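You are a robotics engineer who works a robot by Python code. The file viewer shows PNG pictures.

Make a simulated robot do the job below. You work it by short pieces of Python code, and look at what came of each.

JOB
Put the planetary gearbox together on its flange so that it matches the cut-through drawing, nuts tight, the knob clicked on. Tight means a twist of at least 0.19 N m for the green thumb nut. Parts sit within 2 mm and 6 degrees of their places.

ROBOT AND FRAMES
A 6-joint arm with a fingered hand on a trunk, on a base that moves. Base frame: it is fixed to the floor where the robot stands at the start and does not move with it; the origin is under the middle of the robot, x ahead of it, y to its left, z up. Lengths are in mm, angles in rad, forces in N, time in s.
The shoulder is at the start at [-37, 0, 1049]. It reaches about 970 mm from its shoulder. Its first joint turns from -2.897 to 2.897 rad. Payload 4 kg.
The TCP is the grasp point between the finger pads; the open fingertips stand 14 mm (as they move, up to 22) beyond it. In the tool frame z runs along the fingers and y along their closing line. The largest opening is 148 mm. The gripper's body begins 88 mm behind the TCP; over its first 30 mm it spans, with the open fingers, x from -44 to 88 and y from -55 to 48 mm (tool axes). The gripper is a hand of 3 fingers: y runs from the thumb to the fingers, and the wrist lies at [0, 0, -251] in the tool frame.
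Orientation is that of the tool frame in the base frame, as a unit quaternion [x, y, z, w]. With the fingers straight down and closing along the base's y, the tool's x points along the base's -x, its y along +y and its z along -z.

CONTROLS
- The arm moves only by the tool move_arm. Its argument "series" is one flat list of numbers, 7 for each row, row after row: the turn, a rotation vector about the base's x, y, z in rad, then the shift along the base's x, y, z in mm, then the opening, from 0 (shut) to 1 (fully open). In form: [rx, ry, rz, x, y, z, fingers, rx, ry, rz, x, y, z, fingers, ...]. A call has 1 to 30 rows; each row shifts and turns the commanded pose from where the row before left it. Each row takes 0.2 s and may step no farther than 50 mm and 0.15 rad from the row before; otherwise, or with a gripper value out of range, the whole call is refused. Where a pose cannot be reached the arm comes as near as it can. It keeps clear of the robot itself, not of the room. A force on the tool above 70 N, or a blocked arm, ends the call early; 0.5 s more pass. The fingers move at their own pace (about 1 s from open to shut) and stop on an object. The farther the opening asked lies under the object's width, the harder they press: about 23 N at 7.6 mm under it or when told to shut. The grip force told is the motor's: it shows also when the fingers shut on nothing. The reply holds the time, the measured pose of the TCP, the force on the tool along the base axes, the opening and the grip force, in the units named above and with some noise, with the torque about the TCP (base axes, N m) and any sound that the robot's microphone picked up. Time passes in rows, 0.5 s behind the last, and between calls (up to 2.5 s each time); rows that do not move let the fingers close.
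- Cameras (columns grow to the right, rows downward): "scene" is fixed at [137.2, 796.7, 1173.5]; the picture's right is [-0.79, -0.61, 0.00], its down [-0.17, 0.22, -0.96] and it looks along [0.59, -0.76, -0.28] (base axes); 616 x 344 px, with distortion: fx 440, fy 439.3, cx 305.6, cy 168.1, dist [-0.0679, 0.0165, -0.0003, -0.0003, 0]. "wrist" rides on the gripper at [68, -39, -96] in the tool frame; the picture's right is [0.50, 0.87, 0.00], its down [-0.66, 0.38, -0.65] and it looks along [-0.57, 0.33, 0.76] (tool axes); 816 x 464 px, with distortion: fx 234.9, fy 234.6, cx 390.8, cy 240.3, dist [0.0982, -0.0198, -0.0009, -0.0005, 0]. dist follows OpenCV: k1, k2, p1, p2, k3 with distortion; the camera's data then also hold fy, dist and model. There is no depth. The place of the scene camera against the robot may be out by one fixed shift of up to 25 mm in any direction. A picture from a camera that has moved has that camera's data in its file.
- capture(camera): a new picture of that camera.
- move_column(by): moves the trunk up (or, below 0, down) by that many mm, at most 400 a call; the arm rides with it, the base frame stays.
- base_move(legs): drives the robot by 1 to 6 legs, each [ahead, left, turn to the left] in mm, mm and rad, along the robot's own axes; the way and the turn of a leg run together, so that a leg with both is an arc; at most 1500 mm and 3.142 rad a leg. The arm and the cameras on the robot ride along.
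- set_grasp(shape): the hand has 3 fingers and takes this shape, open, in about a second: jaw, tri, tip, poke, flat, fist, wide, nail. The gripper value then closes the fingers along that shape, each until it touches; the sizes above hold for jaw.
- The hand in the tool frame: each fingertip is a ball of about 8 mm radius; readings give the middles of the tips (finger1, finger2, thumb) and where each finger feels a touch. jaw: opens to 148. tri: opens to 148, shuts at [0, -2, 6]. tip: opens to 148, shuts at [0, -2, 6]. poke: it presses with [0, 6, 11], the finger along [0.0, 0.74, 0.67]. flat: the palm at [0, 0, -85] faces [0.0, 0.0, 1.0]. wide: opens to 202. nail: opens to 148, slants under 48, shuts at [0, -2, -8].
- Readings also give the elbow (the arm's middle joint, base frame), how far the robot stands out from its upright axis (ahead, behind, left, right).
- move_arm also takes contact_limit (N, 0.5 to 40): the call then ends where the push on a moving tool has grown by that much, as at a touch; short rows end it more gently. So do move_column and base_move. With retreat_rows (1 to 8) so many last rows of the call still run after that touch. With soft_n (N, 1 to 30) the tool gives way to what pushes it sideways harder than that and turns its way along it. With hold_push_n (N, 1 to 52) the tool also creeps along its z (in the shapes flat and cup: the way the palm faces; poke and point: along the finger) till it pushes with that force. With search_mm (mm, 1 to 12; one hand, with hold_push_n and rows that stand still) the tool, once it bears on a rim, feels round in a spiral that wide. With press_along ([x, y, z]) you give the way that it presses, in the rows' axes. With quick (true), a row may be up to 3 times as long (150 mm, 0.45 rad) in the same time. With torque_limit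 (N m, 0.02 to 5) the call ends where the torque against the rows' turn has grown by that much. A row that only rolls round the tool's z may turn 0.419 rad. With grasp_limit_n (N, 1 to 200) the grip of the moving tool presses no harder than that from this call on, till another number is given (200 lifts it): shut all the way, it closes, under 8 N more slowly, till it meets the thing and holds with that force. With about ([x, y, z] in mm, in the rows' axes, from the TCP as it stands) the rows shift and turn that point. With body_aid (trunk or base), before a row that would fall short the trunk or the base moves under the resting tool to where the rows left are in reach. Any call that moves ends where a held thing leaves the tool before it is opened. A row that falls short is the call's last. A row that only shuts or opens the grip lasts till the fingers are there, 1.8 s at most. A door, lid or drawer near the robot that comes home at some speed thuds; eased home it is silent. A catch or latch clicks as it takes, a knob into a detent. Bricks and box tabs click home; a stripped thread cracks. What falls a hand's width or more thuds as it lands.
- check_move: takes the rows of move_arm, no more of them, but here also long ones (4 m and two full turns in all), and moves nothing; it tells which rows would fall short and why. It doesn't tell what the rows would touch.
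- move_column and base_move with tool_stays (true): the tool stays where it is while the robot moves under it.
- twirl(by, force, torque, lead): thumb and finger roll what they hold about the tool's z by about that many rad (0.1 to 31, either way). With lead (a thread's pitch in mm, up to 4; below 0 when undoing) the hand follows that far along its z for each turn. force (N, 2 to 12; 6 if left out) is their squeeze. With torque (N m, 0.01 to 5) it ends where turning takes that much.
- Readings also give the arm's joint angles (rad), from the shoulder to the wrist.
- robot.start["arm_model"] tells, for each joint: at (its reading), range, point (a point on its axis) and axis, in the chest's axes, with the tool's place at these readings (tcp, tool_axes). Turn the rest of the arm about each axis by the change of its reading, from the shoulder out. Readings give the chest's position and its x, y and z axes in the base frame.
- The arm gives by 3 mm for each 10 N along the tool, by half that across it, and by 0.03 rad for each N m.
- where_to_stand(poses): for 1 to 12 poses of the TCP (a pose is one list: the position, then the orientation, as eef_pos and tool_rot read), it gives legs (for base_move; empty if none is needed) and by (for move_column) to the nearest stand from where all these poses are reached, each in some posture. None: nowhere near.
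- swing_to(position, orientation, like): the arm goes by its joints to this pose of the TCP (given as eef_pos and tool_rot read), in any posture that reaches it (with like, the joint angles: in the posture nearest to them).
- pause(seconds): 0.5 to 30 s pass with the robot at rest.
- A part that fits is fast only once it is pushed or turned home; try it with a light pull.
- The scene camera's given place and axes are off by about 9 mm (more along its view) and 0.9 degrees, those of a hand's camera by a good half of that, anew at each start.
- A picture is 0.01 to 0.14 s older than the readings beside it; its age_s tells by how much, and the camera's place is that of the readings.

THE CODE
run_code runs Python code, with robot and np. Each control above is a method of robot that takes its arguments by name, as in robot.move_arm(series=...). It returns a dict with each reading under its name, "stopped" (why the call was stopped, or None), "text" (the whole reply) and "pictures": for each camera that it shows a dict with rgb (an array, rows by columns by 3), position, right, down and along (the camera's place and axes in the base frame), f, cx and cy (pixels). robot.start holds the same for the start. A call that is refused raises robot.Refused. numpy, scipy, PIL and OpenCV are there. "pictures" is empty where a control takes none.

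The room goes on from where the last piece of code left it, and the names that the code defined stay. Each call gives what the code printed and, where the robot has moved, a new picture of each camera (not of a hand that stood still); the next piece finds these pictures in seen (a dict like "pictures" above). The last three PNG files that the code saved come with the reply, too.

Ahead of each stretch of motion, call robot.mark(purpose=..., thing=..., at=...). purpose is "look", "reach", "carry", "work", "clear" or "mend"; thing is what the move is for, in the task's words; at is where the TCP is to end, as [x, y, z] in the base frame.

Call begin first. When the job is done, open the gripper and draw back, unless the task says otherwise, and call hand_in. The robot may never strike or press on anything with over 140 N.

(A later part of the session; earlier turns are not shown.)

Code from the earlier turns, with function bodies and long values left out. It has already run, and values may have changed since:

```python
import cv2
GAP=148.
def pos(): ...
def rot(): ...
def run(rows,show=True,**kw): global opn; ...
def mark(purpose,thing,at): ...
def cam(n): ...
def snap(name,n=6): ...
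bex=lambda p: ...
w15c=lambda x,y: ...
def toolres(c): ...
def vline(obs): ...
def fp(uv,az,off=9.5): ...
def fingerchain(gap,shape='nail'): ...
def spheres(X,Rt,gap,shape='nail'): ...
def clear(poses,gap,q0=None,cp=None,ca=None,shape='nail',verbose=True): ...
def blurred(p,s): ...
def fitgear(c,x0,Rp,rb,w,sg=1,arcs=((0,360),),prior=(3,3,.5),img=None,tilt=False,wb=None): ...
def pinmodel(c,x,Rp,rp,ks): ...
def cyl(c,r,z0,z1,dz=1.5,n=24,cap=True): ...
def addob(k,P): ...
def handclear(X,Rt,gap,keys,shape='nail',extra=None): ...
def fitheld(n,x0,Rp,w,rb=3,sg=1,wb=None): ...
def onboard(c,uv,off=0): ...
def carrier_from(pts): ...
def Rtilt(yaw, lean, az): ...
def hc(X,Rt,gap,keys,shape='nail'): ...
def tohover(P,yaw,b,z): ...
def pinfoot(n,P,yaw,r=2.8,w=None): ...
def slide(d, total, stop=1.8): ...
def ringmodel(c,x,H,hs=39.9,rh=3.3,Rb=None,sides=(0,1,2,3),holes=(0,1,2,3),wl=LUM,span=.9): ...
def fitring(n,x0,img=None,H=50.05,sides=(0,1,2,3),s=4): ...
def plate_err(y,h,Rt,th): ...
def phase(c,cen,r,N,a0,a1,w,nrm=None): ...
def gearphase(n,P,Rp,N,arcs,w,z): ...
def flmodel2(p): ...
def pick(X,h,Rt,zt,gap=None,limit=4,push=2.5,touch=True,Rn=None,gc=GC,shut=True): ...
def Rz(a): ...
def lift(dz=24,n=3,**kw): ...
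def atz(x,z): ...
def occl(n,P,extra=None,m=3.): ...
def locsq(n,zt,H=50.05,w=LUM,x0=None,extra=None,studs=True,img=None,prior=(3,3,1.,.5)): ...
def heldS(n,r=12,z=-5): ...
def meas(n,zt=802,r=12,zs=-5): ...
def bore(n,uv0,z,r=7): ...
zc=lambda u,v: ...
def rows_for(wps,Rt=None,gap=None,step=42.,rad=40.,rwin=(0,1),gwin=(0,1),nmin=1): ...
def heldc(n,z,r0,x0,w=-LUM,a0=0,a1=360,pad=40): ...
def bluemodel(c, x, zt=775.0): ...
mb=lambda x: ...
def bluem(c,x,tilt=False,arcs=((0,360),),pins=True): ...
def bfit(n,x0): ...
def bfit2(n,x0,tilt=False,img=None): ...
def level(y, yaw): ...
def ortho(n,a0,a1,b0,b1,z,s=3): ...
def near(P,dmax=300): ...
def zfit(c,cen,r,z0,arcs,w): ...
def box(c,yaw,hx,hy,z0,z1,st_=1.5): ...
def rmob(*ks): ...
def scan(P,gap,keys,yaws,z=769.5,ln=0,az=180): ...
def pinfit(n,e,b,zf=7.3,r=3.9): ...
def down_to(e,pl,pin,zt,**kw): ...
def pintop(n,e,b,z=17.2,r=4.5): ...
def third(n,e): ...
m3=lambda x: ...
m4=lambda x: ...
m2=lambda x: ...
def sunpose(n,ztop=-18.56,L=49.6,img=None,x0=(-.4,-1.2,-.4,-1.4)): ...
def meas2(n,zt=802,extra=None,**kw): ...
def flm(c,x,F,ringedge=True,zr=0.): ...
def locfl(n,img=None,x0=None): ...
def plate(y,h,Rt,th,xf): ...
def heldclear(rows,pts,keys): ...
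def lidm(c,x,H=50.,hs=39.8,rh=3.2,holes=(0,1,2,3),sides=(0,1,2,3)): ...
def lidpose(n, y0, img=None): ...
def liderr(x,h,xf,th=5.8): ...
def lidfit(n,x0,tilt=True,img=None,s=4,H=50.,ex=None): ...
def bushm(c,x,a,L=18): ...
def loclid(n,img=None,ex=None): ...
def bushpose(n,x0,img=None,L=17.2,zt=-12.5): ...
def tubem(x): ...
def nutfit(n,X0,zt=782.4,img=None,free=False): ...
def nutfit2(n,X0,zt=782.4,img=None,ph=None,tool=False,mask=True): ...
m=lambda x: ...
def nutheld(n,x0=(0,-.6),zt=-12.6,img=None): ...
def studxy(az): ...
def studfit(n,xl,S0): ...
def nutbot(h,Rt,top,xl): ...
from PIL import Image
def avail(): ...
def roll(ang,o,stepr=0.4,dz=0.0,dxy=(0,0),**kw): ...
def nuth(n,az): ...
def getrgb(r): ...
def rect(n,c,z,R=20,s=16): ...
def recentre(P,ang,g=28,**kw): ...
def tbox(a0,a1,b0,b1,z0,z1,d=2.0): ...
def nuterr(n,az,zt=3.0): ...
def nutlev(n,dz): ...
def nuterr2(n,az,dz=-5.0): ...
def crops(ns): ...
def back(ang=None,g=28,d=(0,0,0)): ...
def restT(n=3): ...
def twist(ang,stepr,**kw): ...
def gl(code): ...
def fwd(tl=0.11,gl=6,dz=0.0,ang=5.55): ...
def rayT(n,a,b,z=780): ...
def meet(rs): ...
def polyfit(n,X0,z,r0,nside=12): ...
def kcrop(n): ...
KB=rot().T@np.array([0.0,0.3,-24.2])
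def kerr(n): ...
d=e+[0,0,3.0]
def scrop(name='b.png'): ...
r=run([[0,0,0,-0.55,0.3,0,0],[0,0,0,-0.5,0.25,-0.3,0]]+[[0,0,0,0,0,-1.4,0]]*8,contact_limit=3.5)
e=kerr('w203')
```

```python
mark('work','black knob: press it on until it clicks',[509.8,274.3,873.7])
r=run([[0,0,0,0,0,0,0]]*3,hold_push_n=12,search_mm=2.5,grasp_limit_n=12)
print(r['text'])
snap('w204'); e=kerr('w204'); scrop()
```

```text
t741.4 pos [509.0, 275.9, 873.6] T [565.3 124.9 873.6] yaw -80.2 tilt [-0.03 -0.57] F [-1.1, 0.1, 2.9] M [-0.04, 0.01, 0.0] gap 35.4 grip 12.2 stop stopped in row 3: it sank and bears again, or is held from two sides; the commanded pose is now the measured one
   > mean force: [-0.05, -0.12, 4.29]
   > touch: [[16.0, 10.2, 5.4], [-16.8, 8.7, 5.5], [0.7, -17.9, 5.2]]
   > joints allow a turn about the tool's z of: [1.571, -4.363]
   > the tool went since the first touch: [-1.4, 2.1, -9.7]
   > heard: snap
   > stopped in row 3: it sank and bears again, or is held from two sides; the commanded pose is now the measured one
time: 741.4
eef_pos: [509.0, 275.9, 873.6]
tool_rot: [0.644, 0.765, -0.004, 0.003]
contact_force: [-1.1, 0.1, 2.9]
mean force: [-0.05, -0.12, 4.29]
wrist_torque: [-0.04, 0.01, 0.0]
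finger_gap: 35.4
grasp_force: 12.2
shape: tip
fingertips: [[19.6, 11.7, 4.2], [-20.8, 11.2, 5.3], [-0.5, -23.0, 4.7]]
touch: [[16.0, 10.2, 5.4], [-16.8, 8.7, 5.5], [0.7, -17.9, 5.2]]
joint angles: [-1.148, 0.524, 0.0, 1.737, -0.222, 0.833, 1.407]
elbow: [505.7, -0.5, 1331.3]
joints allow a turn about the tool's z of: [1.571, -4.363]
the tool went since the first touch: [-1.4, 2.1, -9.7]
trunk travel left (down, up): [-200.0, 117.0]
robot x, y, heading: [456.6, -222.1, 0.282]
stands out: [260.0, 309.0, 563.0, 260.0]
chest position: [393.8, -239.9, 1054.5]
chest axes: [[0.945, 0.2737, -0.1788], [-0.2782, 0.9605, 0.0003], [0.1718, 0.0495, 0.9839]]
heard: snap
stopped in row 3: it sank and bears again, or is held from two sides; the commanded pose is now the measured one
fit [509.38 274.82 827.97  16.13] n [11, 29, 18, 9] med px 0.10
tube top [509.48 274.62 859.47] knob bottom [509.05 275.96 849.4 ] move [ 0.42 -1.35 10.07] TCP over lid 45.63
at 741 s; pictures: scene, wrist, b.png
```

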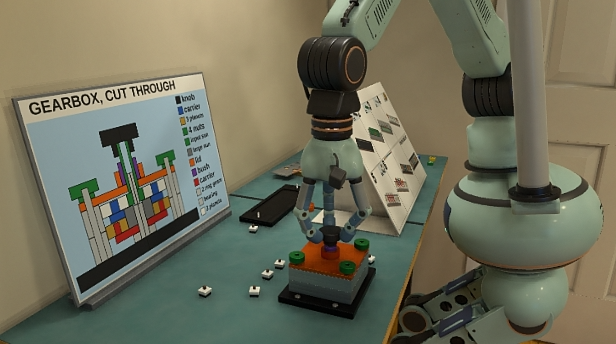

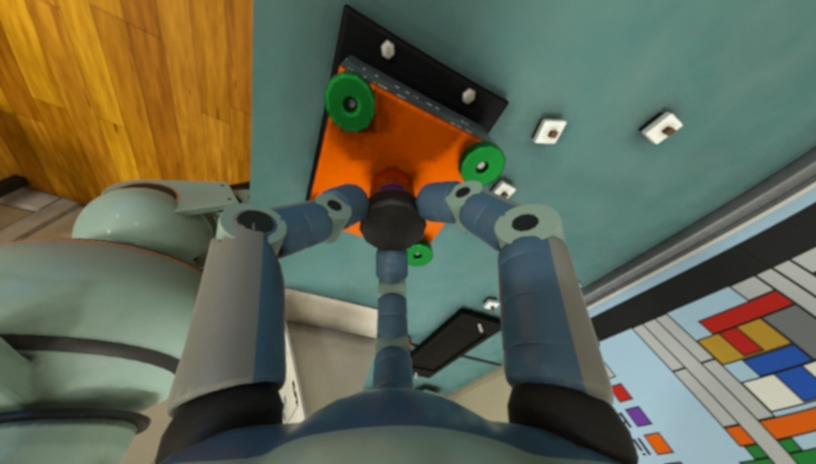

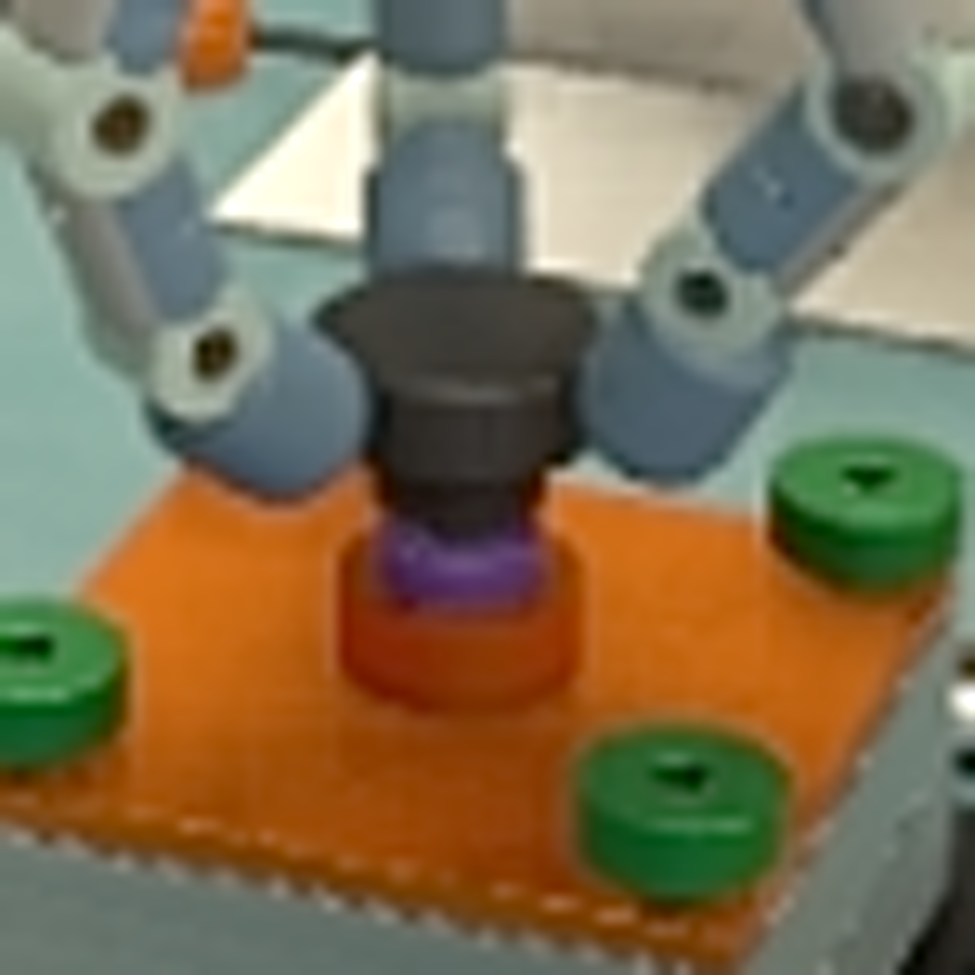

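```python
mark('work','black knob: check it with a light pull',[509.2,275.5,876])
r=run([[0,0,0,0,0,0.8,0]]*7,contact_limit=6)
print(r['text'])
snap('w205'); e=kerr('w205'); scrop()
```

```text
t743.1 pos [509.0, 275.5, 876.9] T [565.2 124.5 876.9] yaw -80.2 tilt [-0.18 -0.75] F [-0.4, -0.9, -5.1] M [-0.01, 0.02, -0.02] gap 35.0 grip 12.3 stop None
   > touch: [[15.4, 10.2, 5.1], [-15.1, 9.0, 4.9], [-0.2, -16.4, 4.5]]
   > joints allow a turn about the tool's z of: [1.571, -4.363]
time: 743.1
eef_pos: [509.0, 275.5, 876.9]
tool_rot: [0.644, 0.765, -0.006, 0.003]
contact_force: [-0.4, -0.9, -5.1]
wrist_torque: [-0.01, 0.02, -0.02]
finger_gap: 35.0
grasp_force: 12.3
shape: tip
fingertips: [[19.6, 11.7, 4.2], [-20.8, 11.2, 5.3], [-0.5, -23.0, 4.7]]
touch: [[15.4, 10.2, 5.1], [-15.1, 9.0, 4.9], [-0.2, -16.4, 4.5]]
joint angles: [-1.148, 0.518, 0.0, 1.735, -0.22, 0.84, 1.405]
elbow: [504.2, -0.7, 1335.3]
joints allow a turn about the tool's z of: [1.571, -4.363]
trunk travel left (down, up): [-200.0, 117.0]
robot x, y, heading: [456.6, -222.1, 0.282]
stands out: [260.0, 309.0, 563.0, 260.0]
chest position: [393.8, -239.4, 1054.6]
chest axes: [[0.945, 0.2737, -0.179], [-0.2782, 0.9605, -0.0002], [0.1718, 0.05, 0.9839]]
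fit [509.58 274.78 828.11  16.11] n [10, 28, 20, 7] med px 0.10
tube top [509.68 274.58 859.61] knob bottom [508.99 275.49 852.7 ] move [ 0.69 -0.91  6.91] TCP over lid 48.79
at 743 s; pictures: scene, wrist, b.png
```

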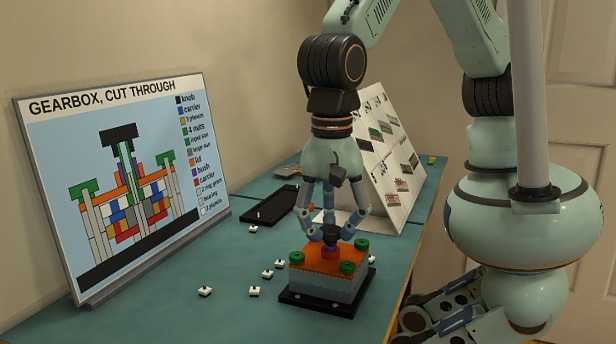

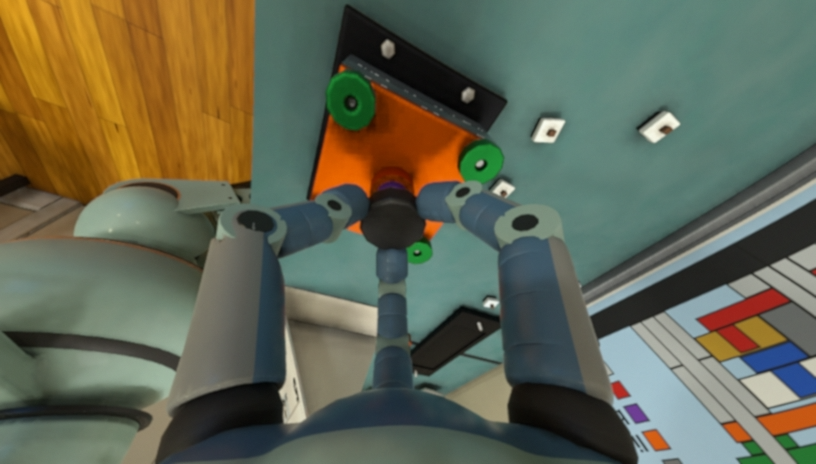

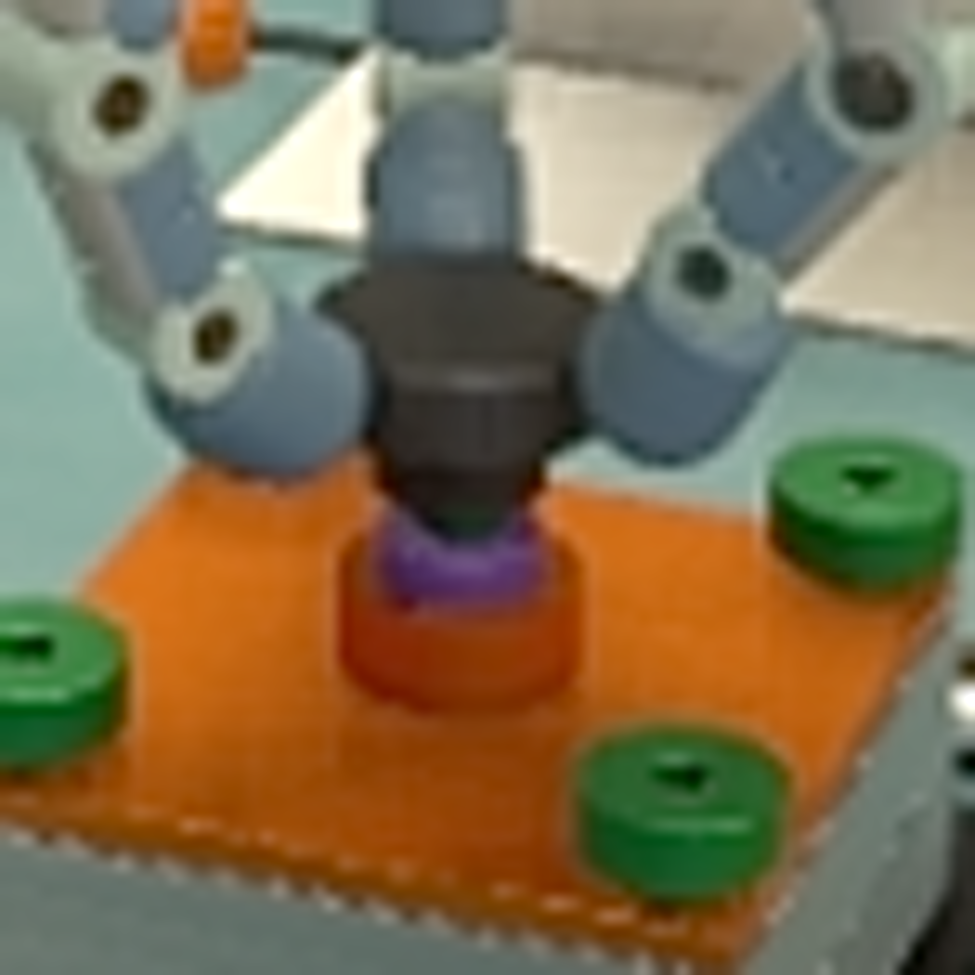

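```python
r=run([[0,0,0,0.1,-0.15,-2.0,0],[0,0,0,0.1,-0.15,-2.0,0],[0,0,0,0,0,-1.3,0],[0,0,0,0,0,-0.9,0],[0,0,0,0,0,0,0],[0,0,0,0,0,0,0]])
print(r['text'].split('joint angles')[0])
snap('w206'); e=kerr('w206'); scrop()
```

```text
t744.5 pos [509.3, 277.4, 873.5] T [566.  126.3 873.5] yaw -80.2 tilt [-0.03 -0.57] F [-0.4, -0.3, 4.3] M [0.01, -0.03, -0.01] gap 34.7 grip 12.0 stop None
   > mean force: [-0.15, -0.8, 4.42]
   > touch: [[15.8, 10.3, 5.9], [-15.9, 9.9, 4.7], [-0.5, -17.4, 4.6]]
   > joints allow a turn about the tool's z of: [1.571, -4.363]
time: 744.5
eef_pos: [509.3, 277.4, 873.5]
tool_rot: [0.644, 0.765, -0.004, 0.003]
contact_force: [-0.4, -0.3, 4.3]
mean force: [-0.15, -0.8, 4.42]
wrist_torque: [0.01, -0.03, -0.01]
finger_gap: 34.7
grasp_force: 12.0
shape: tip
fingertips: [[19.6, 11.7, 4.2], [-20.8, 11.2, 5.3], [-0.5, -23.0, 4.7]]
touch: [[15.8, 10.3, 5.9], [-15.9, 9.9, 4.7], [-0.5, -17.4, 4.6]]

fit [509.19 276.07 827.83  16.04] n [12, 28, 18, 9] med px 0.11
tube top [509.29 275.87 859.33] knob bottom [509.35 277.46 849.3 ] move [-0.06 -1.6  10.03] TCP over lid 45.67
at 745 s; pictures: scene, wrist, b.png
```

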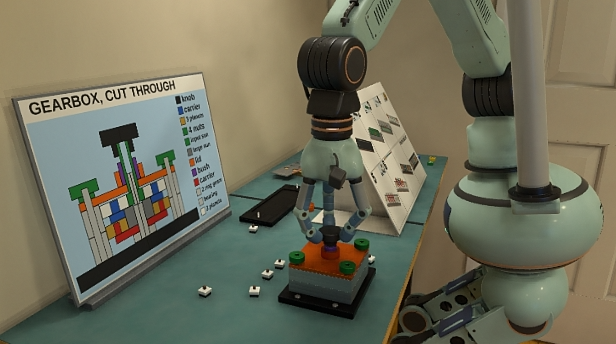

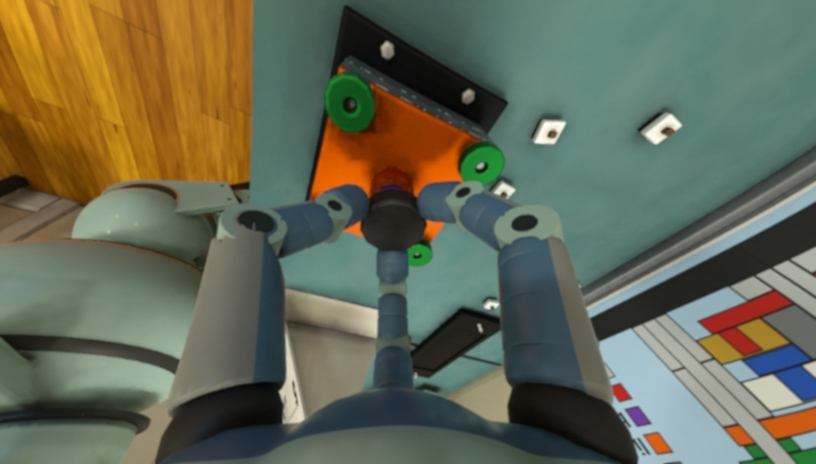

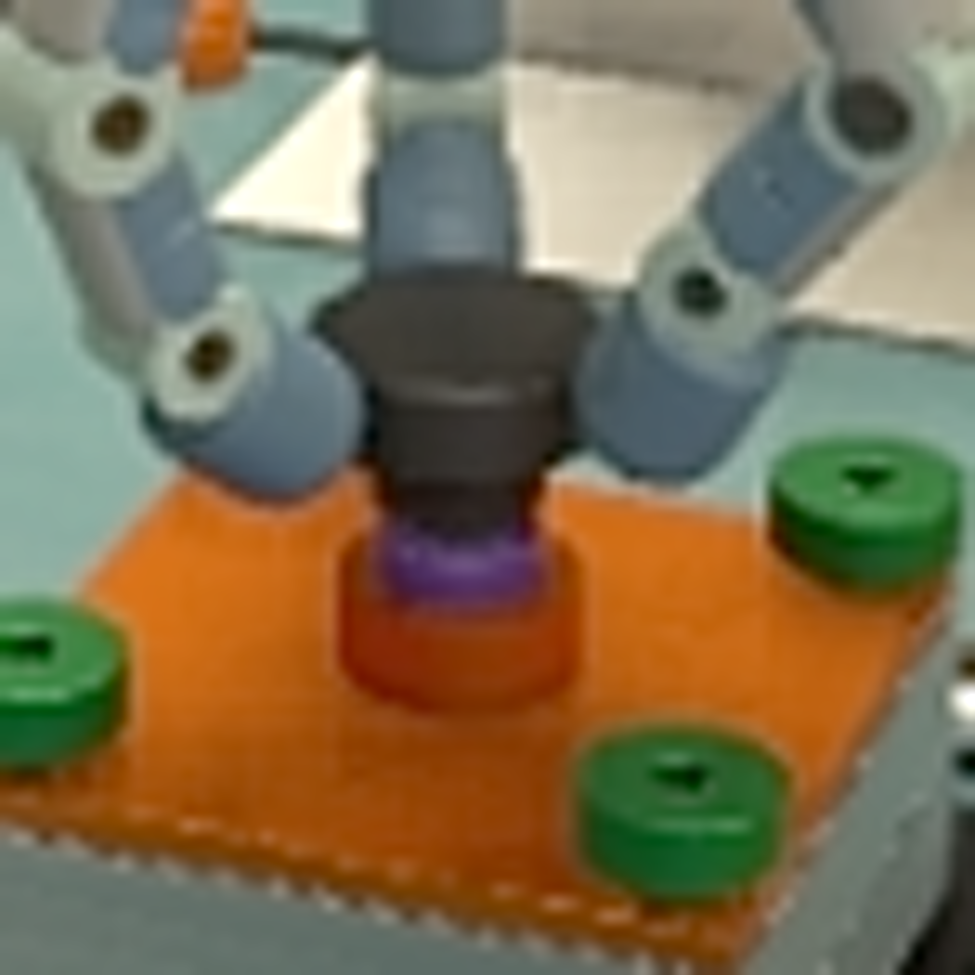

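```python
mark('clear','black knob: let go and draw back',[520,270,990])
r=run([[0,0,0,0,0,1,55/GAP],[0,0,0,0,0,14,60/GAP],[0,0,0,1,-1,30,85/GAP],[0,0,0,4,-2,40,120/GAP],[0,0,0,5,-3,30,1.0]])
print(r['text'].split('joint angles')[0])
snap('w207'); scrop()
Image.fromarray(cam('w207')['rgb'].astype(np.uint8)[40:300,250:570]).resize((1280,1040),Image.BICUBIC).save('a.png')
```

```text
t746.0 pos [520.1, 270.2, 987.1] T [574.4 116.4 987.1] yaw -80.2 tilt [-0.03 -0.57] F [-0.1, -0.7, 0.1] M [-0.01, -0.03, 0.0] gap 126.1 grip 0.0 stop None
   > joints allow a turn about the tool's z of: [1.571, -4.363]
time: 746.0
eef_pos: [520.1, 270.2, 987.1]
tool_rot: [0.644, 0.765, -0.004, 0.003]
contact_force: [-0.1, -0.7, 0.1]
wrist_torque: [-0.01, -0.03, 0.0]
finger_gap: 126.1
grasp_force: 0.0
shape: tip
fingertips: [[63.0, 36.6, 7.3], [-65.6, 37.6, 7.0], [-0.4, -74.0, 7.7]]
at 746 s; pictures: scene, wrist, b.png, a.png
```

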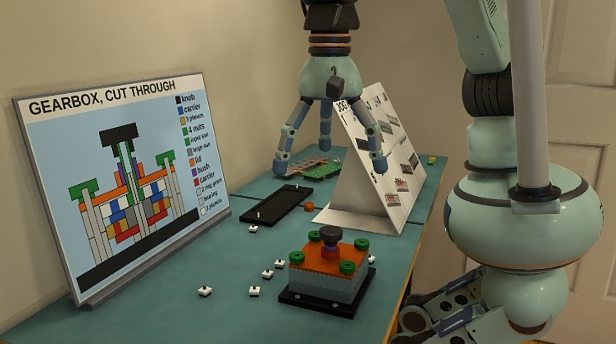

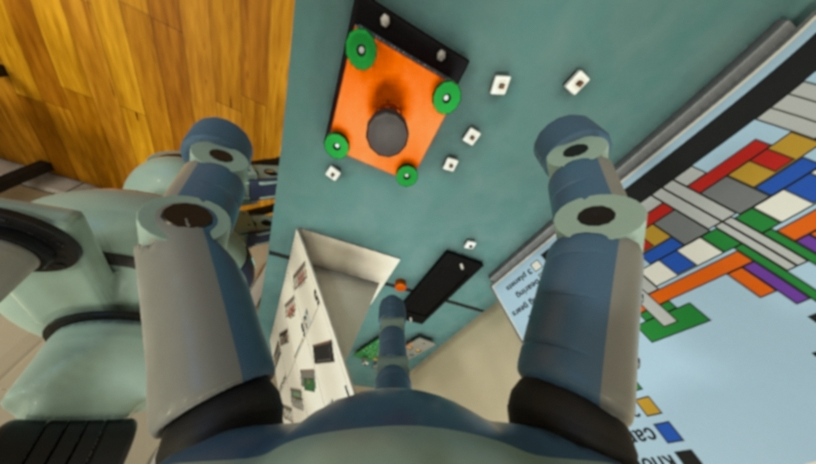

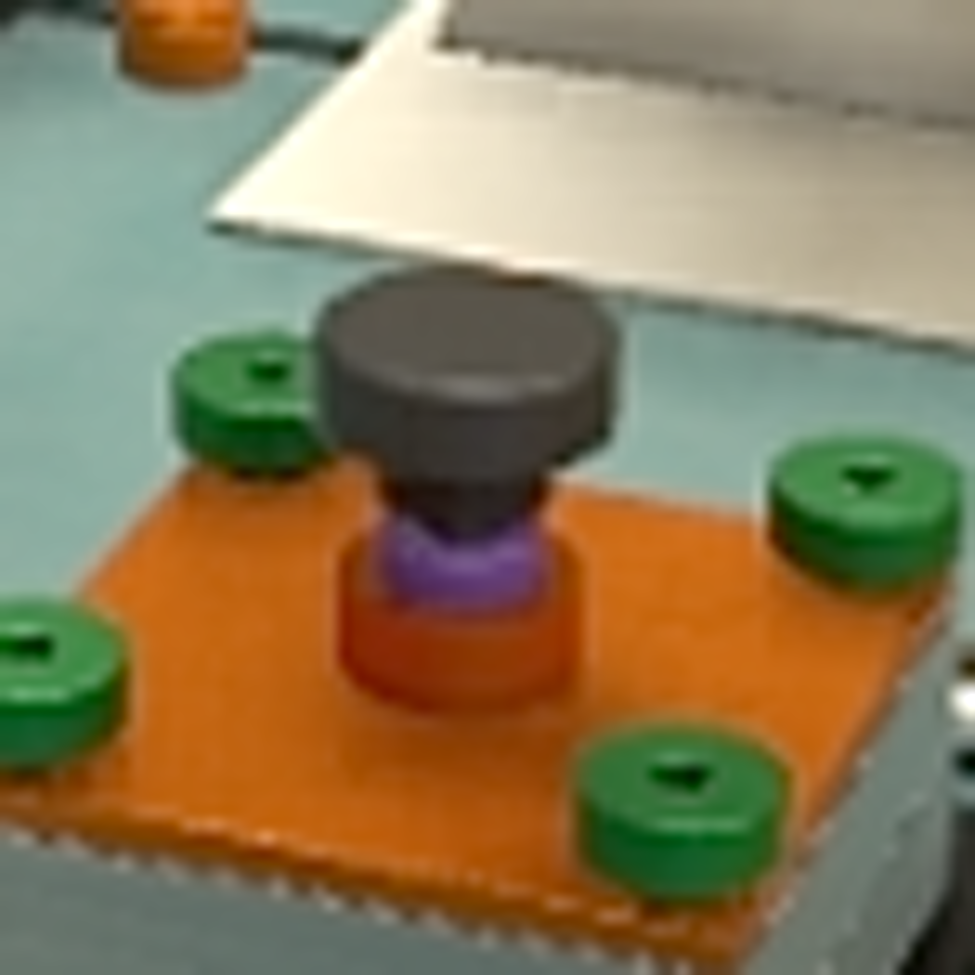

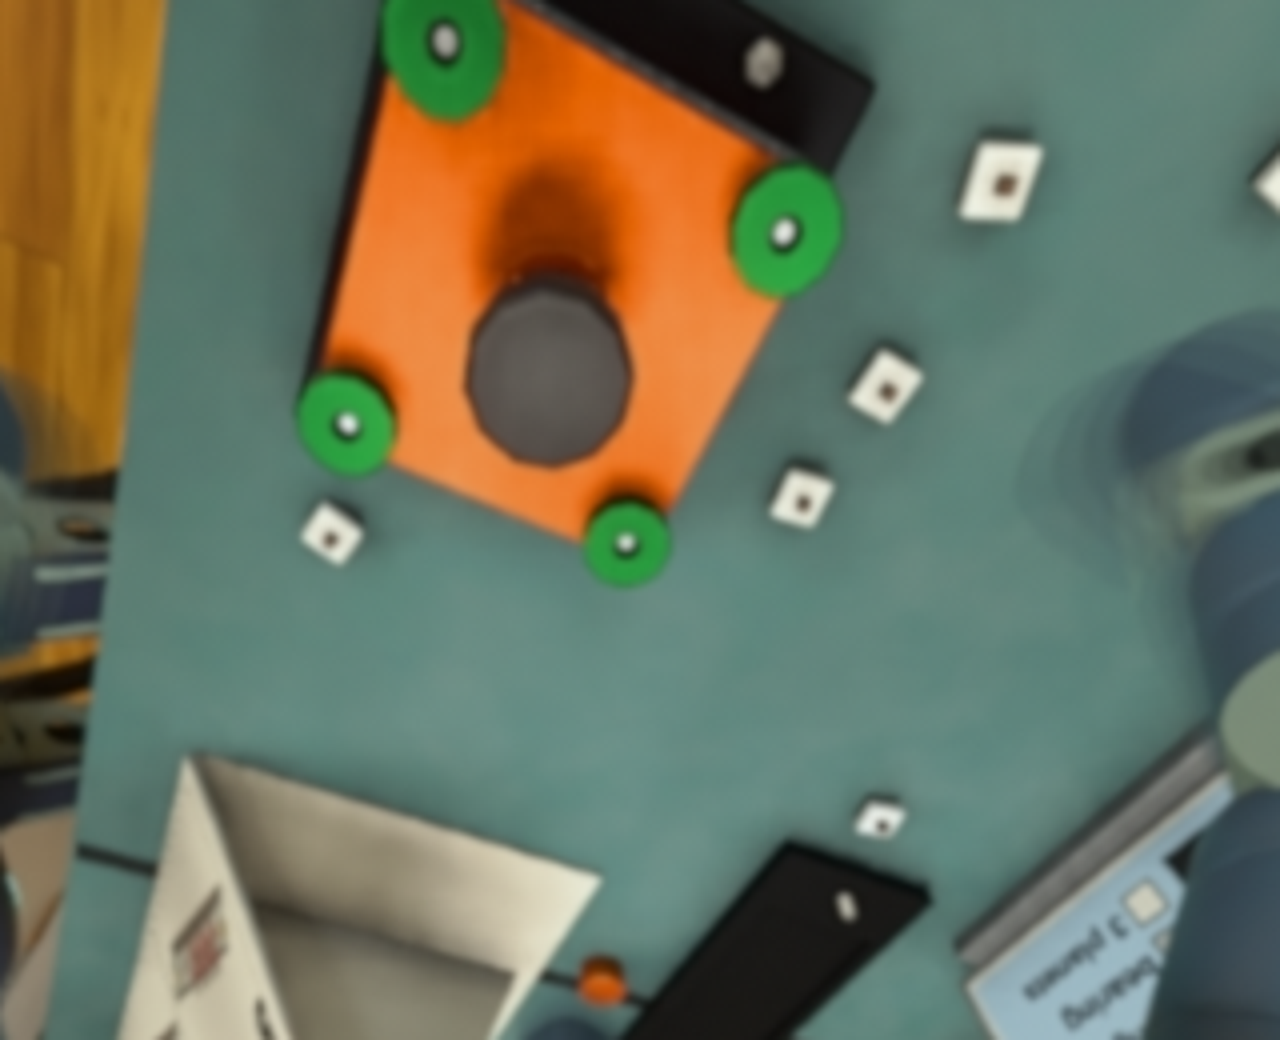

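```python
s0=robot.start['pictures']['scene']['rgb'].astype(np.uint8)
ims=[robot.capture(camera='scene') for _ in range(6)]
s1=np.mean([getrgb(r) for r in ims],0).astype(np.uint8)
cr=lambda im: cv2.resize(im[130:330,180:460],None,fx=3.4,fy=3.4,interpolation=cv2.INTER_CUBIC)
Image.fromarray(np.hstack([cr(s0),cr(s1)])).save('a.png')
snap('w208'); xl=loclid('w208')[0]
Image.fromarray(polyfit('w208',xl[:3],xl[2]+43.3,17.8)).save('b.png')
```

```text
fit [509.87 275.01 828.83  15.96] n [26, 28, 26, 25] med px 0.18
at 746 s; pictures: a.png, b.png
```

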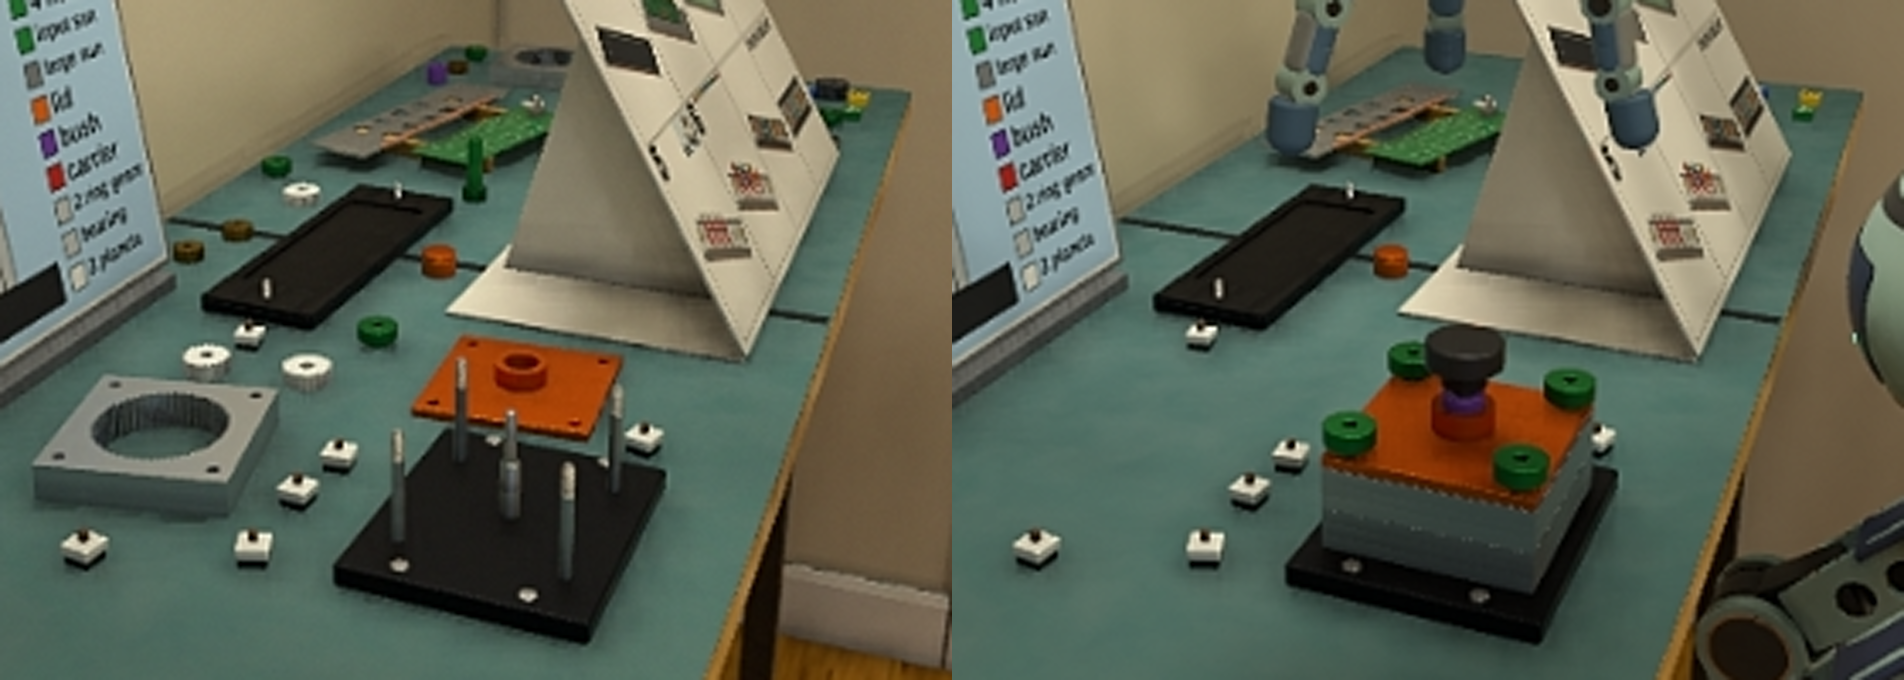

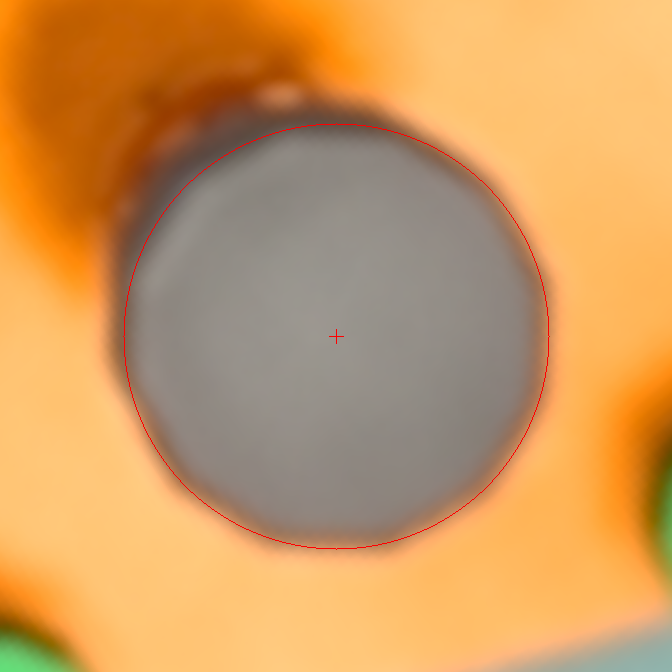

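Request:
hand_in()

```text
Handed in.
```

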